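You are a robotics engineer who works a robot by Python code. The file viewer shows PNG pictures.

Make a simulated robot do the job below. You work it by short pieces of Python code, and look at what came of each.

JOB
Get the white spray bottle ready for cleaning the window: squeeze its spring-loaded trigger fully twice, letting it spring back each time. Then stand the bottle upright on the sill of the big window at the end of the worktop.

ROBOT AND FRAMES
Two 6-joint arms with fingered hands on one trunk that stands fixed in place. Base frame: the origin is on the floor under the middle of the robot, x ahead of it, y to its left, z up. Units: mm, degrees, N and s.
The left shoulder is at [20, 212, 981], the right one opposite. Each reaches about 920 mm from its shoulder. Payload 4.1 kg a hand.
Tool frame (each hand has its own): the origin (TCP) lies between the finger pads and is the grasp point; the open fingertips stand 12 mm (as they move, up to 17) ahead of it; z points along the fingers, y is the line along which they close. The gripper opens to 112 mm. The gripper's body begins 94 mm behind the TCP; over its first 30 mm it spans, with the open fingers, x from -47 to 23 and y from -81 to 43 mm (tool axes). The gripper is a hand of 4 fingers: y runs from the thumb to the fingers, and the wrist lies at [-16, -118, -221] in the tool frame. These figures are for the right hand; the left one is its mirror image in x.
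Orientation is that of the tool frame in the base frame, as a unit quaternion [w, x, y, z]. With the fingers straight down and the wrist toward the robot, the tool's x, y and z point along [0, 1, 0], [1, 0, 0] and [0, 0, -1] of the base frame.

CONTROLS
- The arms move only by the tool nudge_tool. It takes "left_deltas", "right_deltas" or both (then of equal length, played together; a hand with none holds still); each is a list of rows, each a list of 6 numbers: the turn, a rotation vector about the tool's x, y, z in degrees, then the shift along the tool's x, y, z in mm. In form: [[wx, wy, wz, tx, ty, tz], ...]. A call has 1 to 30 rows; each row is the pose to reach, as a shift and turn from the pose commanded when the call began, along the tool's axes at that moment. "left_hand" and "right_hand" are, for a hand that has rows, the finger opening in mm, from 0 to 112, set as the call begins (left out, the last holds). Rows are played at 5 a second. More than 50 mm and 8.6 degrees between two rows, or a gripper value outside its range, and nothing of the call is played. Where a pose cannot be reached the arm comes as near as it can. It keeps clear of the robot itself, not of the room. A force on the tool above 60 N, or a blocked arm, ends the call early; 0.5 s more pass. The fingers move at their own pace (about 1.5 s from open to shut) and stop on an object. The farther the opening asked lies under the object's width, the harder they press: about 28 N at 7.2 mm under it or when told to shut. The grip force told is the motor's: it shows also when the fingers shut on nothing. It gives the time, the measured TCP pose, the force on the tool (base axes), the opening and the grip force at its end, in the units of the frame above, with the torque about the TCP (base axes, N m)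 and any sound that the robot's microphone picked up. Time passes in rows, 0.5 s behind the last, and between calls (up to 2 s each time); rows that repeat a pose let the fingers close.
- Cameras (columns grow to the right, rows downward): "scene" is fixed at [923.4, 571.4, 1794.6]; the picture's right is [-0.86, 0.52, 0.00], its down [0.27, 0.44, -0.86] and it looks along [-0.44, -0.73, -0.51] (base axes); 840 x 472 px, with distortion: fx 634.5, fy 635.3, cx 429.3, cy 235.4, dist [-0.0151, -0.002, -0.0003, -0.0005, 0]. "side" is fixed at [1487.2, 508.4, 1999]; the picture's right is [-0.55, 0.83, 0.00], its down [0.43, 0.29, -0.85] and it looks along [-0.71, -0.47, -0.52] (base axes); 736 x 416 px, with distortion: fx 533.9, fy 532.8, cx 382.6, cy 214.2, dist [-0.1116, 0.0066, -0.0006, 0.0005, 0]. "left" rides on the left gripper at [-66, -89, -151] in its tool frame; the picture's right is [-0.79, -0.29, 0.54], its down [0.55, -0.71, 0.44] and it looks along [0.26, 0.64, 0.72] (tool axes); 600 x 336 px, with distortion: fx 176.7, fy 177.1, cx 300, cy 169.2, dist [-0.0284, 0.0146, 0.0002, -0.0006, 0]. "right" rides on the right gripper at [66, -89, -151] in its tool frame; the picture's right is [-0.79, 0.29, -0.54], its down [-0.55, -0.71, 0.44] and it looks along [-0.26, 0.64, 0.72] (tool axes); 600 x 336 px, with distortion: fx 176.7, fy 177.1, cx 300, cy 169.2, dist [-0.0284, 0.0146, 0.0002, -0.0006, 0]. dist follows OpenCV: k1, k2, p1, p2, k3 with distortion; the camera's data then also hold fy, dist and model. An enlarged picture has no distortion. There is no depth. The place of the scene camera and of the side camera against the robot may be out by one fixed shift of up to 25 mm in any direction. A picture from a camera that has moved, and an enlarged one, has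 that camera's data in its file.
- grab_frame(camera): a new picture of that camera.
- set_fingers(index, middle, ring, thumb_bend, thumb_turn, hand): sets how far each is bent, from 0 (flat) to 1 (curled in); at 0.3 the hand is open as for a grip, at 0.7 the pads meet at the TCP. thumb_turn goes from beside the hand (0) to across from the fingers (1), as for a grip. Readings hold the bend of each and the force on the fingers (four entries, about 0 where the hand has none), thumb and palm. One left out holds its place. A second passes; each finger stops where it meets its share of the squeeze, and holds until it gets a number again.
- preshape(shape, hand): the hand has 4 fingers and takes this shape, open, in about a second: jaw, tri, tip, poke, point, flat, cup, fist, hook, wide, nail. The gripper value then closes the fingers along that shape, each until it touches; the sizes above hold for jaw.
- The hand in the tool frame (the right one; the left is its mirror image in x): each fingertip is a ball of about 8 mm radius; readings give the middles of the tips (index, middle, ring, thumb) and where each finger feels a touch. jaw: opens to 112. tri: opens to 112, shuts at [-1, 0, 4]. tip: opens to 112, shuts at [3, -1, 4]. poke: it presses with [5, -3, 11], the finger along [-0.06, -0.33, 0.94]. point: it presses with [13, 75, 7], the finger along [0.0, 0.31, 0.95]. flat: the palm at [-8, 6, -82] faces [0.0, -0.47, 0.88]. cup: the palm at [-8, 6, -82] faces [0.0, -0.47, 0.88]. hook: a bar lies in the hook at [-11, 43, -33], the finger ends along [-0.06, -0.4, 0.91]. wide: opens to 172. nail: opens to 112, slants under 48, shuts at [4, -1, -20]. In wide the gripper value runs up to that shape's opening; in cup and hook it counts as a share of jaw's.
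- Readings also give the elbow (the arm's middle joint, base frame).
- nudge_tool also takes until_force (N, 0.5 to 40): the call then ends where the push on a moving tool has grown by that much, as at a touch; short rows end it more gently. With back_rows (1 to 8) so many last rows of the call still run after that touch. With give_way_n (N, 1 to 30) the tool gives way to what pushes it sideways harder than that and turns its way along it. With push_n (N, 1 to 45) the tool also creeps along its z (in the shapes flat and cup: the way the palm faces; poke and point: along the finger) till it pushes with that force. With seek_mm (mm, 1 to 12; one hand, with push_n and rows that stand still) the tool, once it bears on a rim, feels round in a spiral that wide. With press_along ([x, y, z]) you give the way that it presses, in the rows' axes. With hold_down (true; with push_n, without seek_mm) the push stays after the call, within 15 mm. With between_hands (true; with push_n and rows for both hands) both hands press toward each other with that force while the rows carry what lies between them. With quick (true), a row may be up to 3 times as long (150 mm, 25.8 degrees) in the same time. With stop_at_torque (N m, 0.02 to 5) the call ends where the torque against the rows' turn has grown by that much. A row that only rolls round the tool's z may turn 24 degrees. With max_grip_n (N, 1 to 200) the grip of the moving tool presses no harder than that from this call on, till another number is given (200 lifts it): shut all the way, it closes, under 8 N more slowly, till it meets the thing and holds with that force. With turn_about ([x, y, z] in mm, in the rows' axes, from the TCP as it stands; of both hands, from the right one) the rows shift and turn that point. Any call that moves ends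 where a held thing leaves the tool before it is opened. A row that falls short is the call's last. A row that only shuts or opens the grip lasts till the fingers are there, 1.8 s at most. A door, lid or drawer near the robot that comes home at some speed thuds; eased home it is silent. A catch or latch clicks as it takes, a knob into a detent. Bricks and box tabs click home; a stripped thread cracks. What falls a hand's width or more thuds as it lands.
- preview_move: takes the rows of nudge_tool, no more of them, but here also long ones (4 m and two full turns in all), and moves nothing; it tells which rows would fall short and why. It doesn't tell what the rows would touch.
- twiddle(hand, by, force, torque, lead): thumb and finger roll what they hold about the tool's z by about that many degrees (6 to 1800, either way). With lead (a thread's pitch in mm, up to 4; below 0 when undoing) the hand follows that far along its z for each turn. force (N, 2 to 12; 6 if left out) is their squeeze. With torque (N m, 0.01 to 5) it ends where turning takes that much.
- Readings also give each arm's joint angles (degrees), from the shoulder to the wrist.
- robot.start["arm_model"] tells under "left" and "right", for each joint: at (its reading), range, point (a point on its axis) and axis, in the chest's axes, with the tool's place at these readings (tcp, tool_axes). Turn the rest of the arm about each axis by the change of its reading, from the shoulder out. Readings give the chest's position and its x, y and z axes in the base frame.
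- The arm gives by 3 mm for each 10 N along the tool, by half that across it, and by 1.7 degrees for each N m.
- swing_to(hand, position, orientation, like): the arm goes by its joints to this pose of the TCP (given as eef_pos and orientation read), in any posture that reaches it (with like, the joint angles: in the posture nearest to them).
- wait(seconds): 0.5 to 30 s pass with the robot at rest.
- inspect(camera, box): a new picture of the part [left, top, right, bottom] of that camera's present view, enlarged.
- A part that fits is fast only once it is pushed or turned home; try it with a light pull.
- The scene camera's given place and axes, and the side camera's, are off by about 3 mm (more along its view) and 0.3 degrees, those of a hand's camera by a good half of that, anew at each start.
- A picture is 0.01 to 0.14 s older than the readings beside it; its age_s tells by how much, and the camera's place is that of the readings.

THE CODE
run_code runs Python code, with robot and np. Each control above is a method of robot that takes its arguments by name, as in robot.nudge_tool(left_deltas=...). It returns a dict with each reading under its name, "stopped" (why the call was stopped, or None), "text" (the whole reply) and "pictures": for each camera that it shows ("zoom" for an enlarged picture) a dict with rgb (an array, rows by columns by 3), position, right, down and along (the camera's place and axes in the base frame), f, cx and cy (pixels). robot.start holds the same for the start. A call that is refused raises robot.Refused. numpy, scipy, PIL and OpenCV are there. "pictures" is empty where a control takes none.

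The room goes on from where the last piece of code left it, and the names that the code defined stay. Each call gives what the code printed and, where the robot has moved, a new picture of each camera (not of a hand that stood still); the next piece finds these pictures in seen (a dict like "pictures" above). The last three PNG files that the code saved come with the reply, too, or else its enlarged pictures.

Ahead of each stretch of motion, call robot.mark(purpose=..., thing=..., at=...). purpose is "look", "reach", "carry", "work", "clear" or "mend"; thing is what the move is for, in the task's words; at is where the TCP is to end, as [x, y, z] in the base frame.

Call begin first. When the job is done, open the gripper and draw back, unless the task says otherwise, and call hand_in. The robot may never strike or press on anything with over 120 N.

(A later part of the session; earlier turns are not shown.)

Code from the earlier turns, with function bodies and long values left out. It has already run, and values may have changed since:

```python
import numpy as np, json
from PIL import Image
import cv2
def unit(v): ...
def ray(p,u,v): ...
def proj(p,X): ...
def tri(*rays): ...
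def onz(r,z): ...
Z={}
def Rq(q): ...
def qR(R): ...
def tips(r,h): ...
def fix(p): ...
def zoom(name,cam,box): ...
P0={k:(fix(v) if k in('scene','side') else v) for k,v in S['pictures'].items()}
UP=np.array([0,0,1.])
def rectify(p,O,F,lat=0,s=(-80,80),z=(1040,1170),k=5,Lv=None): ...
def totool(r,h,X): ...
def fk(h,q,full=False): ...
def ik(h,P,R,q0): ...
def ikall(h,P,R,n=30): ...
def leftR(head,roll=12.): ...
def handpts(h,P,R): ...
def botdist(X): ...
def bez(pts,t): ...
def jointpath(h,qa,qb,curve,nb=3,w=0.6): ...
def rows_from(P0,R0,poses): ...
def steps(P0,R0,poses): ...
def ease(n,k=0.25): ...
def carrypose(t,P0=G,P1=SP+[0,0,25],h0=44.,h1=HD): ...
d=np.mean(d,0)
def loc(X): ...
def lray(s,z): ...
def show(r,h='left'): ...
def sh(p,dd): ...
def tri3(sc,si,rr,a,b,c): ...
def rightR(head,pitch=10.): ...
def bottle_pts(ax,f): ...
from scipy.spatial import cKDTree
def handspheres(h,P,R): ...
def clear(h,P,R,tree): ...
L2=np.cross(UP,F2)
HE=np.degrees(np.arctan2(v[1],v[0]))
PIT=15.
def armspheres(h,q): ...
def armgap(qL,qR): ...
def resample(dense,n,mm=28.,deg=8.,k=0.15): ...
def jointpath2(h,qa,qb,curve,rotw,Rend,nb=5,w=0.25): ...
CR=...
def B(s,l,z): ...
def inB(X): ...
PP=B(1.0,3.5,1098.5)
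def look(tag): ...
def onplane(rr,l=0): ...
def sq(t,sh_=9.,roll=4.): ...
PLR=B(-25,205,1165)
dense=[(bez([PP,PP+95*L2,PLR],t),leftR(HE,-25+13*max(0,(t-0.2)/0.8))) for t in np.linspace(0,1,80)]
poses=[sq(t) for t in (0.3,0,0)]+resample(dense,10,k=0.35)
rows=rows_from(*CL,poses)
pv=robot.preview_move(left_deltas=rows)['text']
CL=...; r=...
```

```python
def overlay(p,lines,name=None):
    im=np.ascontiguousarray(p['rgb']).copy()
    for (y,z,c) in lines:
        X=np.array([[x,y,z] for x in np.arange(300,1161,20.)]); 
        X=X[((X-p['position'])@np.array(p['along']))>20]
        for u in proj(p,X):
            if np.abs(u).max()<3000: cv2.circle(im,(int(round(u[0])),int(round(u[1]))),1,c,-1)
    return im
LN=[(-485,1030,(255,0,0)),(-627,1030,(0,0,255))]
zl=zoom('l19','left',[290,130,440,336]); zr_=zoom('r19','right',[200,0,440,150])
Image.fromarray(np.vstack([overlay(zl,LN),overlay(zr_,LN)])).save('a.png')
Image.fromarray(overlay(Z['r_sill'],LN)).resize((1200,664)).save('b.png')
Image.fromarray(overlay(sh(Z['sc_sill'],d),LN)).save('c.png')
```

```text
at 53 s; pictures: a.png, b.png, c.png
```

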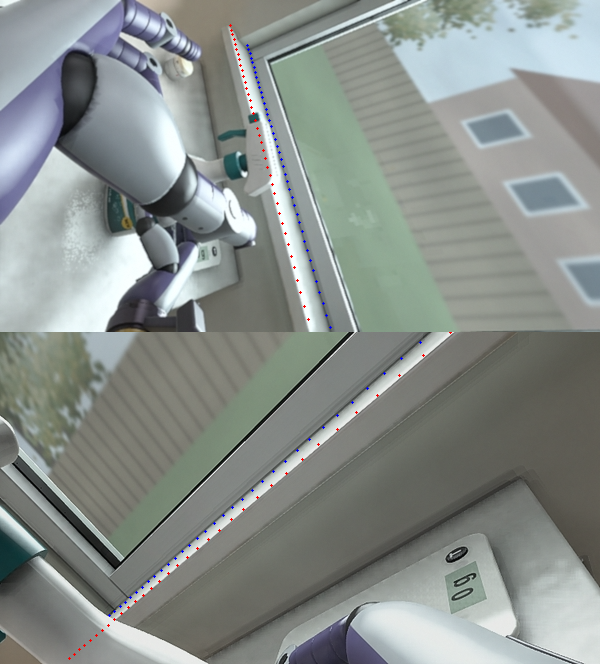

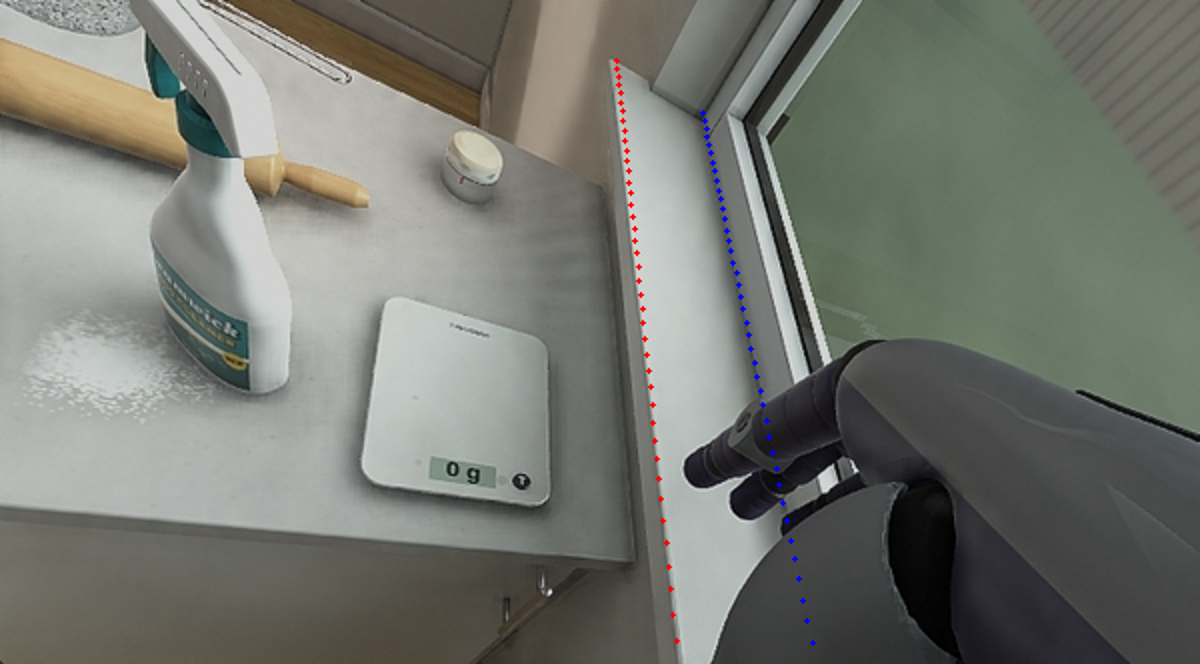

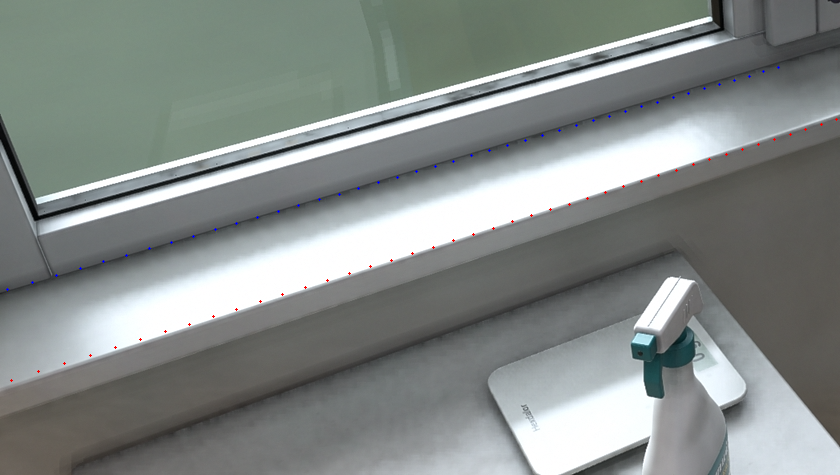

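```python
HS=-15.; RS=rightR(HS,PIT); PS=np.array([630,-548,1122.]); HOV=PS+14*UP
Pc=CR[0]
dense=[(bez([Pc,Pc+[0,0,150],np.array([636,-260,1215.]),np.array([630,-548,1215.]),HOV],t),rightR(HE+(HS-HE)*np.clip((t-0.1)/0.75,0,1),PIT)) for t in np.linspace(0,1,200)]
poses=resample(dense,24,k=0.3); st=steps(*CR,poses); print(st.T)
q=np.array(r['right_joint angles']); qL=np.array(r['left_joint angles'])
for P,R in poses[::2]+poses[-1:]:
    q,e=ik('right',P,R,q); C,rad=armspheres('right',q); print(P.round(),'base z',round(P[2]-93),q,round(e,1),'gap',round(armgap(qL,q)),'min y',round((C[:,1]-rad).min()))
rows=rows_from(*CR,poses)
pv=robot.preview_move(right_deltas=rows)['text']; print(pv)
if pv.startswith('every row') and all(P[2]-93>1040 for P,R in poses if P[1]<-420):
    robot.mark(purpose='carry',thing='white spray bottle',at=PS.round().tolist())
    r=robot.nudge_tool(right_deltas=rows); CR=poses[-1]
    show(r,'right')
    Image.fromarray(zoom('sc20','scene',[170,120,370,330])['rgb']).save('a.png')
    Image.fromarray(zoom('si20','side',[170,150,330,300])['rgb']).save('b.png')
```

```text
[[ 3.8  9.8 15.4 20.2 24.1 26.9 28.5 28.8 28.8 28.8 28.8 28.8 28.8 28.8 28.8 28.8 28.8 28.4 26.8 23.9 19.9 14.9  9.4  3.5]
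 [ 0.   0.   0.   0.   0.5  0.9  0.9  0.9  0.9  0.9  0.8  0.8  0.8  0.8  0.8  0.8  0.8  0.9  0.9  0.7  0.   0.   0.   0. ]]
[ 641. -144.  969.] base z 876 [-27.7  50.7   0.   95.3  71.7 -79.4  33.5] 0.0 gap 122 min y -267
[ 641. -146.  994.] base z 901 [-28.4  47.8   0.   94.8  72.9 -78.7  30.1] 0.0 gap 108 min y -267
[ 640. -156. 1037.] base z 944 [-28.8  42.7   0.   93.5  74.8 -77.7  23.8] 0.0 gap 96 min y -267
[ 639. -182. 1085.] base z 992 [-28.1  37.    0.   91.4  76.9 -76.8  16.3] 0.0 gap 111 min y -267
[ 638. -224. 1125.] base z 1032 [-25.7  31.6   0.   89.8  77.8 -74.9   9.8] 0.0 gap 135 min y -300
[ 637. -273. 1154.] base z 1061 [-21.9  26.8   0.   88.5  78.1 -72.    4.7] 0.0 gap 169 min y -348
[ 635. -328. 1173.] base z 1080 [-16.9  23.1   0.   87.1  78.  -68.    0.6] 0.0 gap 212 min y -401
[ 634. -384. 1184.] base z 1091 [-11.1  20.5   0.   85.4  77.8 -63.2  -2.6] 0.0 gap 258 min y -456
[ 632. -442. 1186.] base z 1093 [ -4.7  19.2   0.   83.2  77.6 -57.9  -4.7] 0.0 gap 306 min y -514
[ 631. -496. 1179.] base z 1086 [  1.7  19.4   0.   80.9  76.9 -53.1  -5.3] 0.0 gap 314 min y -568
[ 630. -536. 1160.] base z 1067 [  6.8  20.5   0.   80.3  74.7 -49.   -3. ] 0.0 gap 314 min y -607
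[ 630. -548. 1139.] base z 1046 [  8.8  21.6   0.   81.9  71.5 -48.    1.3] 0.0 gap 314 min y -619
[ 630. -548. 1136.] base z 1043 [  8.9  21.8   0.   82.3  70.9 -48.1   2.1] 0.0 gap 314 min y -620
every row is in reach
right fingertips at the last pose, as now bent (base frame): [[628.0, -581.0, 1143.0], [622.0, -580.0, 1124.0], [613.0, -578.0, 1106.0], [641.0, -516.0, 1135.0]]
t 58.2 stopped None
   t: 58.2
   right_eef_pos: [631.1, -545.7, 1137.0]
   right_orientation: [0.08, 0.786, -0.104, 0.604]
   right_ft_force: [-0.7, -1.1, -7.8]
   right_ft_torque: [0.0, 0.02, 0.02]
   right_gripper_width: 44.7
   right_grasp_force: 27.9
   right_shape: jaw
   right_bend: [0.53, 0.52, 0.52, 0.55, 1.0]
   right_finger forces: [16.3, 8.3, 3.0, 0.0, 27.6, 0.0]
   right_fingertips: [[10.5, 31.4, 4.9], [-11.9, 32.4, 4.8], [-31.9, 33.2, 0.2], [0.5, -33.9, 3.3]]
   right_touch: [[9.2, 26.8, 4.3], [-11.5, 27.5, 3.4], [-31.4, 27.5, 0.2], [0.5, -29.1, 3.3]]
   right_joint angles: [8.7, 21.7, 0.0, 82.4, 70.8, -48.4, 2.3]
   right_elbow: [189.5, -348.4, 1284.6]
   right joints allow a turn about the tool's z of: [80.0, -240.0]
at 58 s; pictures: scene, right, side, a.png, b.png
```

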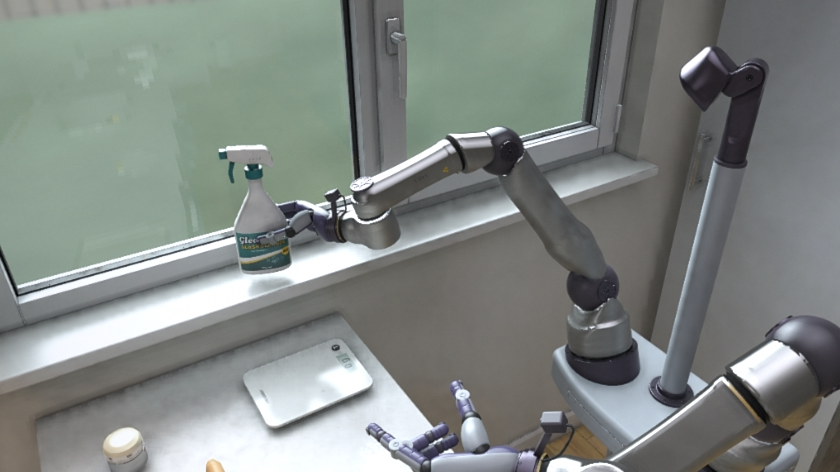

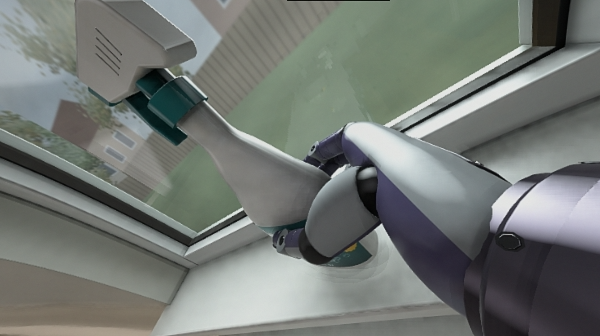

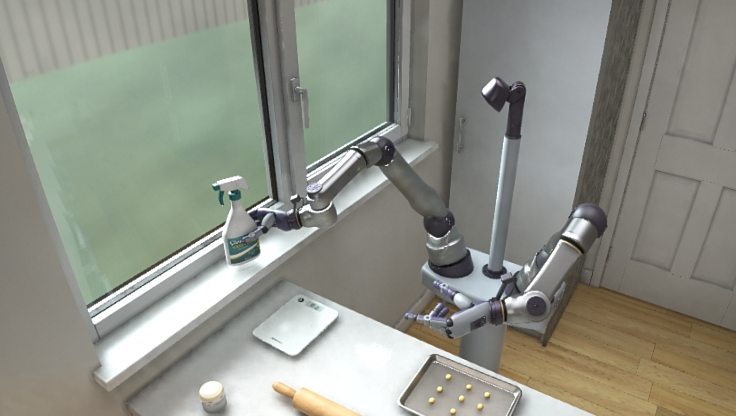

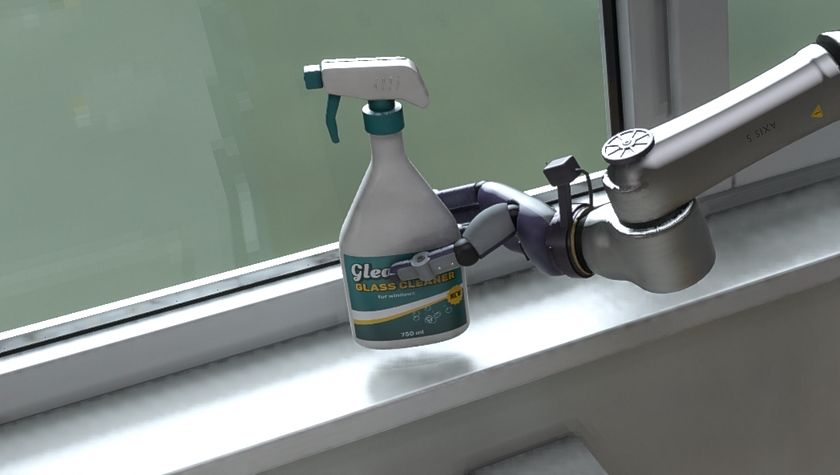

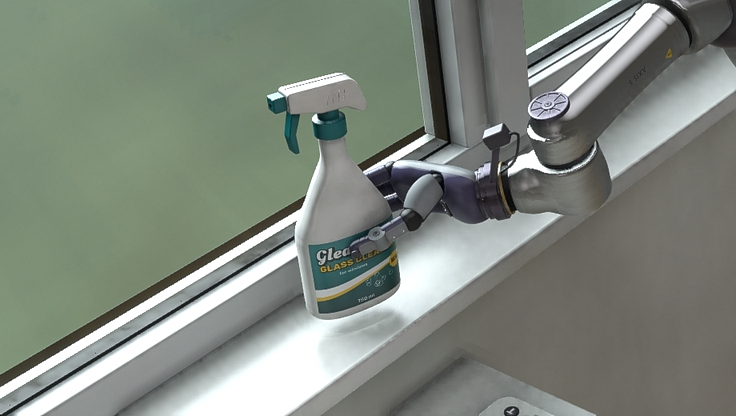

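```python
poses=[(HOV-k*UP,RS) for k in (4,8,11,13.5,16,18,20,22,24,26)]
robot.mark(purpose='carry',thing='white spray bottle',at=PS.round().tolist())
r=robot.nudge_tool(right_deltas=rows_from(*CR,poses),until_force=5)
show(r,'right')
Image.fromarray(zoom('sc21','scene',[190,130,340,310])['rgb']).save('a.png')
Image.fromarray(zoom('r21','right',[230,170,450,336])['rgb']).save('b.png')
```

```text
t 60.8 stopped stopped in row 10 (right hand): the force on the tool changed by as much as was asked; the commanded pose now lies on the row's line, as far along as the tool got
   t: 60.8
   right_eef_pos: [629.7, -546.9, 1116.6]
   right_orientation: [0.082, 0.787, -0.103, 0.603]
   right_ft_force: [0.3, -0.2, -5.1]
   right_ft_torque: [-0.09, 0.05, 0.02]
   right_gripper_width: 44.5
   right_grasp_force: 28.0
   right_shape: jaw
   right_bend: [0.53, 0.53, 0.53, 0.55, 1.0]
   right_finger forces: [16.1, 8.7, 3.5, 0.1, 27.8, 0.0]
   right_fingertips: [[10.5, 31.4, 4.9], [-11.1, 31.6, 3.9], [-30.9, 32.3, -0.1], [0.8, -34.3, 2.5]]
   right_touch: [[9.5, 26.8, 3.4], [-10.5, 26.1, 4.1], [-31.4, 26.8, 1.5], [1.2, -29.1, 2.8]]
   right_joint angles: [9.3, 23.0, 0.0, 84.9, 67.4, -49.3, 7.0]
   right_elbow: [198.3, -353.6, 1282.7]
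   right joints allow a turn about the tool's z of: [80.0, -240.0]
   stopped in row 10 (right hand): the force on the tool changed by as much as was asked; the commanded pose now lies on the row's line, as far along as the tool got
at 61 s; pictures: scene, right, side, a.png, b.png
```

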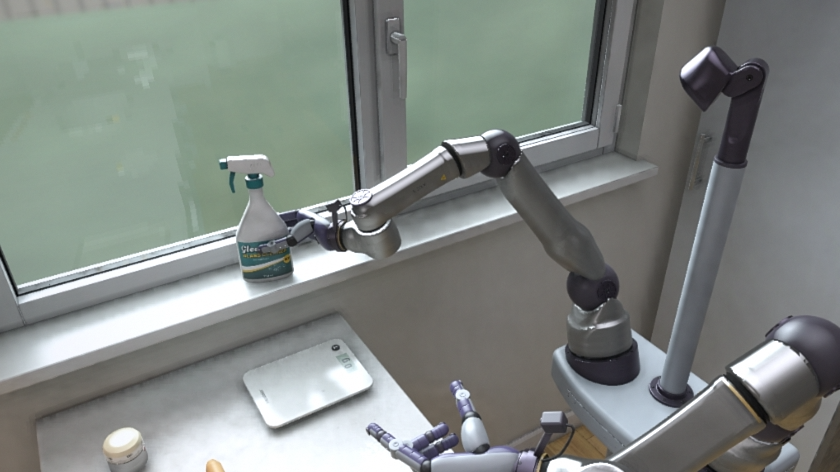

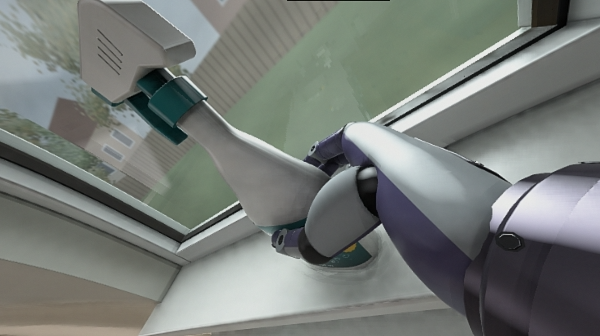

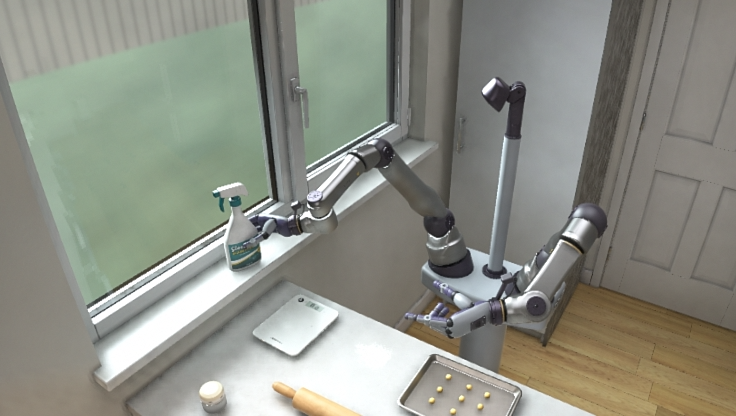

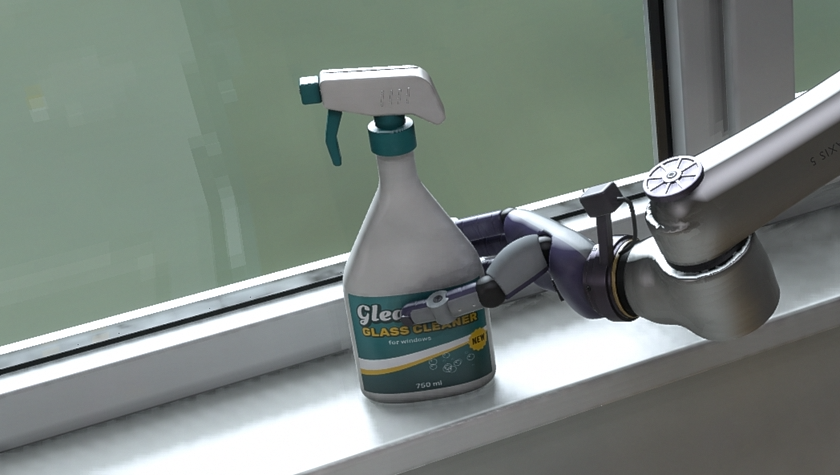

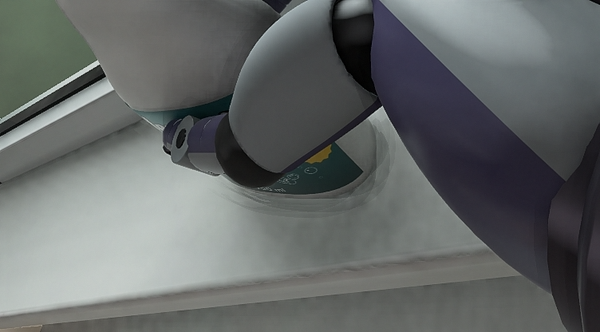

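```python
Pn=np.array([630,-548,r['right_eef_pos'][2]]); CR=(Pn,RS); zs_=RS[:,2]
Pd=Pn-1.0*UP; PE=np.array([470,-420,1195.])
FS=np.array([np.cos(np.radians(HS)),np.sin(np.radians(HS)),0])
bp=bottle_pts(np.array([630,-547,0.]),FS)+[0,0,152]; treeS=cKDTree(bp)
dense=[(bez([Pd,Pd-90*zs_,Pd-130*zs_,PE],t),RS) for t in np.linspace(0,1,100)]
poses=[(Pd,RS)]*4+resample(dense,11,k=0.35)
print(steps(*CR,poses).T,[round(clear('right',P,R,treeS)) for P,R in poses],[((P-Pd)@RS).round().tolist() for P,R in poses[4:11]])
rows=rows_from(*CR,poses)
pv=robot.preview_move(right_deltas=rows)['text']; print(pv)
if pv.startswith('every row'):
    robot.mark(purpose='clear',thing='white spray bottle',at=PE.round().tolist())
    r=robot.nudge_tool(right_deltas=rows,right_hand=92); CR=poses[-1]
    show(r,'right')
    Image.fromarray(zoom('sc22','scene',[190,130,340,310])['rgb']).save('a.png')
    Image.fromarray(zoom('si22','side',[180,165,300,290])['rgb']).save('b.png')
```

```text
[[ 1.   0.   0.   0.   6.2 16.3 23.9 27.6 28.  28.  28.  27.5 23.7 16.1  5.9]
 [ 0.   0.   0.   0.   0.   0.   0.   0.   0.   0.   0.   0.   0.   0.   0. ]] [8, 8, 8, 8, 11, 21, 29, 38, 51, 67, 84, 101, 117, 128, 132] [[0.0, -0.0, -6.0], [0.0, -0.0, -23.0], [0.0, -1.0, -46.0], [1.0, -3.0, -74.0], [3.0, -8.0, -101.0], [6.0, -18.0, -127.0], [11.0, -33.0, -150.0]]
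every row is in reach
right fingertips at the last pose, as now bent (base frame): [[468.0, -452.0, 1201.0], [462.0, -451.0, 1182.0], [454.0, -448.0, 1164.0], [482.0, -388.0, 1194.0]]
t 64.1 stopped None
   t: 64.1
   right_eef_pos: [470.2, -419.4, 1195.7]
   right_orientation: [0.081, 0.786, -0.105, 0.604]
   right_ft_force: [-1.1, 0.0, 0.7]
   right_ft_torque: [-0.03, 0.02, 0.0]
   right_gripper_width: 93.9
   right_grasp_force: 0.1
   right_shape: jaw
   right_bend: [0.37, 0.37, 0.37, 0.37, 0.98]
   right_finger forces: [0.0, 0.1, 0.0, 0.0, 0.1, 0.0]
   right_fingertips: [[10.4, 53.8, 4.8], [-11.1, 54.0, 4.3], [-32.8, 53.8, 1.0], [-0.5, -54.8, 3.1]]
   right_joint angles: [-13.9, -2.5, 0.0, 113.1, 77.6, -71.0, 2.6]
   right_elbow: [38.3, -334.8, 1335.4]
   right joints allow a turn about the tool's z of: [90.0, -240.0]
at 64 s; pictures: scene, right, side, a.png, b.png
```

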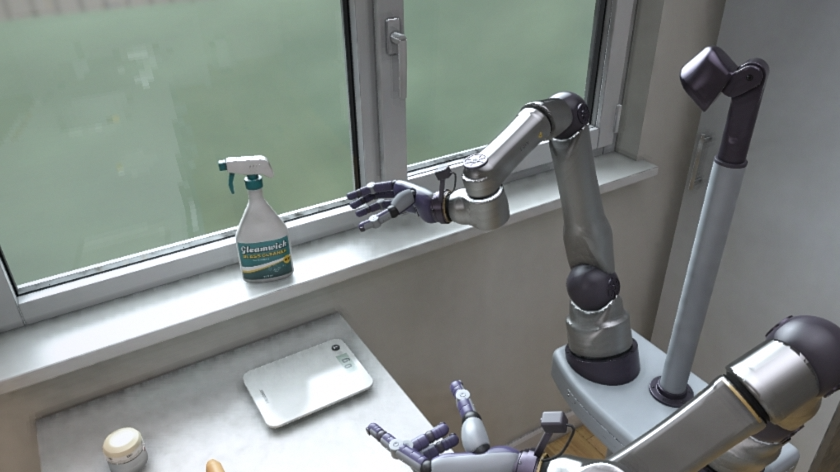

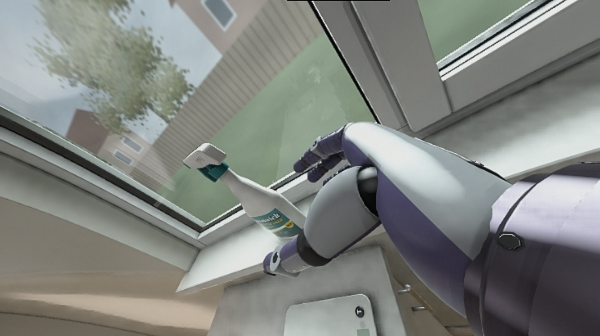

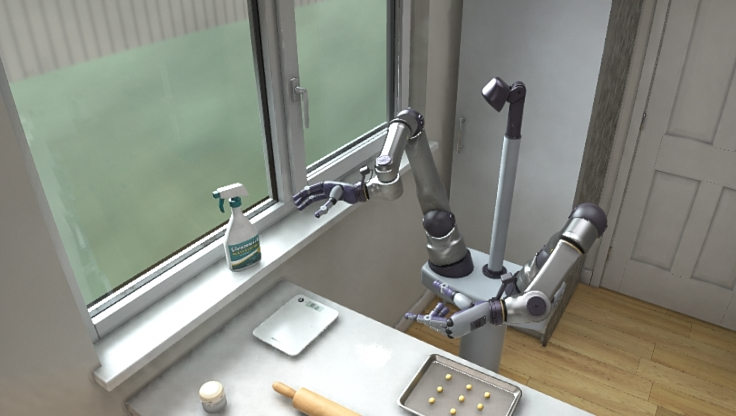

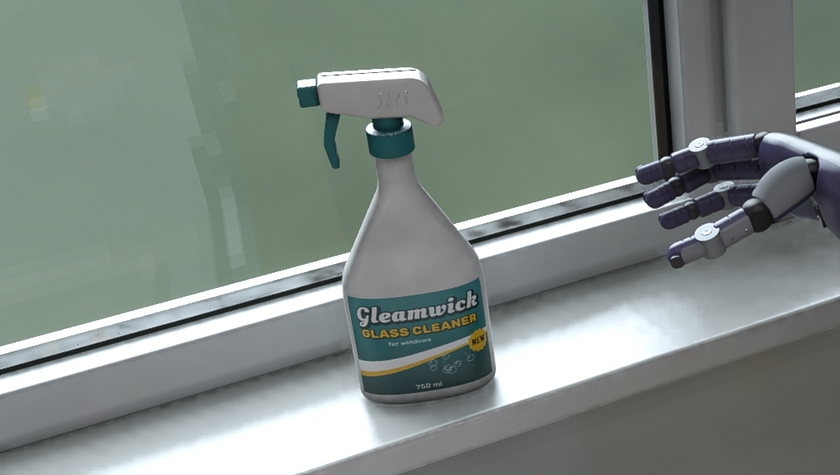

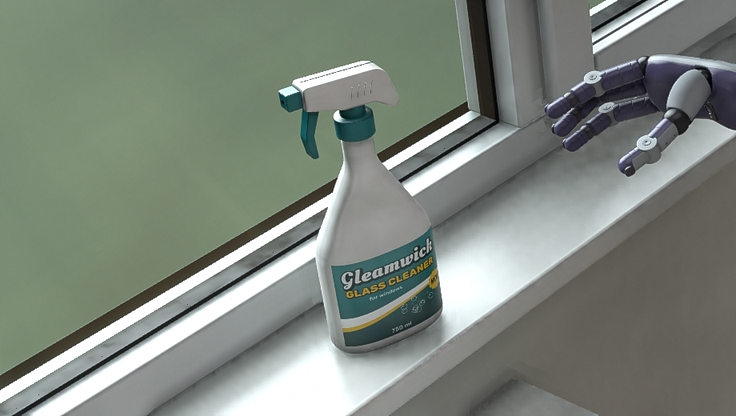

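```python
rb=tri3('sc22','si22',None,(413,70),(369,63),None); rf=tri3('sc22','si22',None,(322,74),(301,81),None); print(rb,rf,rf[0]-rb[0])
now=robot.grab_frame(camera='side')['pictures']['side']['rgb']
Image.fromarray(np.vstack([P0['side']['rgb'][250:,100:560],now[250:,100:560]])).resize((920,664)).save('a.png')
```

```text
(array([ 607.9, -545.4, 1297.3]), [1.1, 1.1]) (array([ 669.3, -559.2, 1303.2]), [0.8, 0.8]) [ 61.4 -13.8   6. ]
at 64 s; pictures: a.png
```

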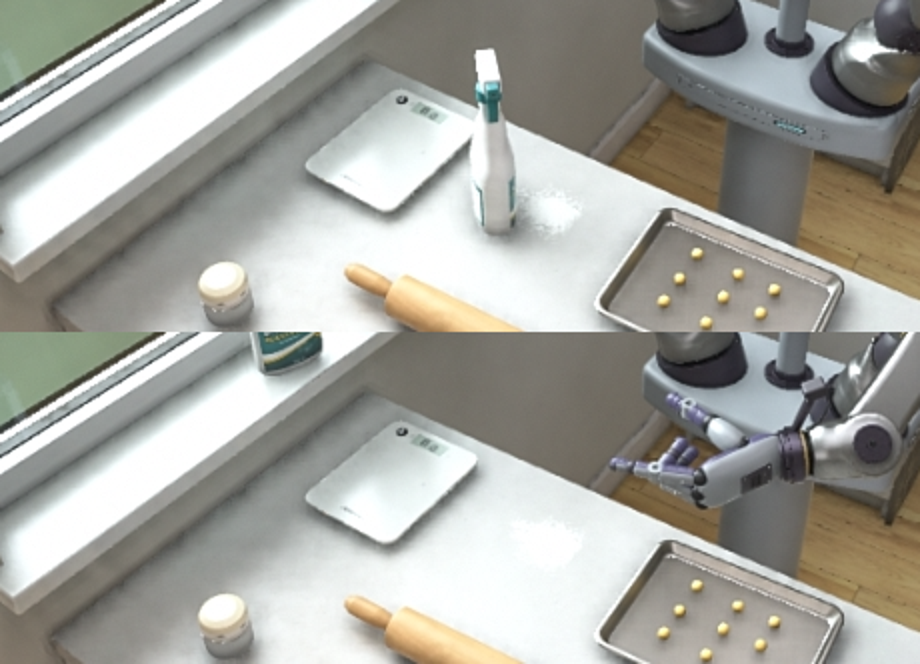

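Request:
hand_in()

```text
Handed in.
```

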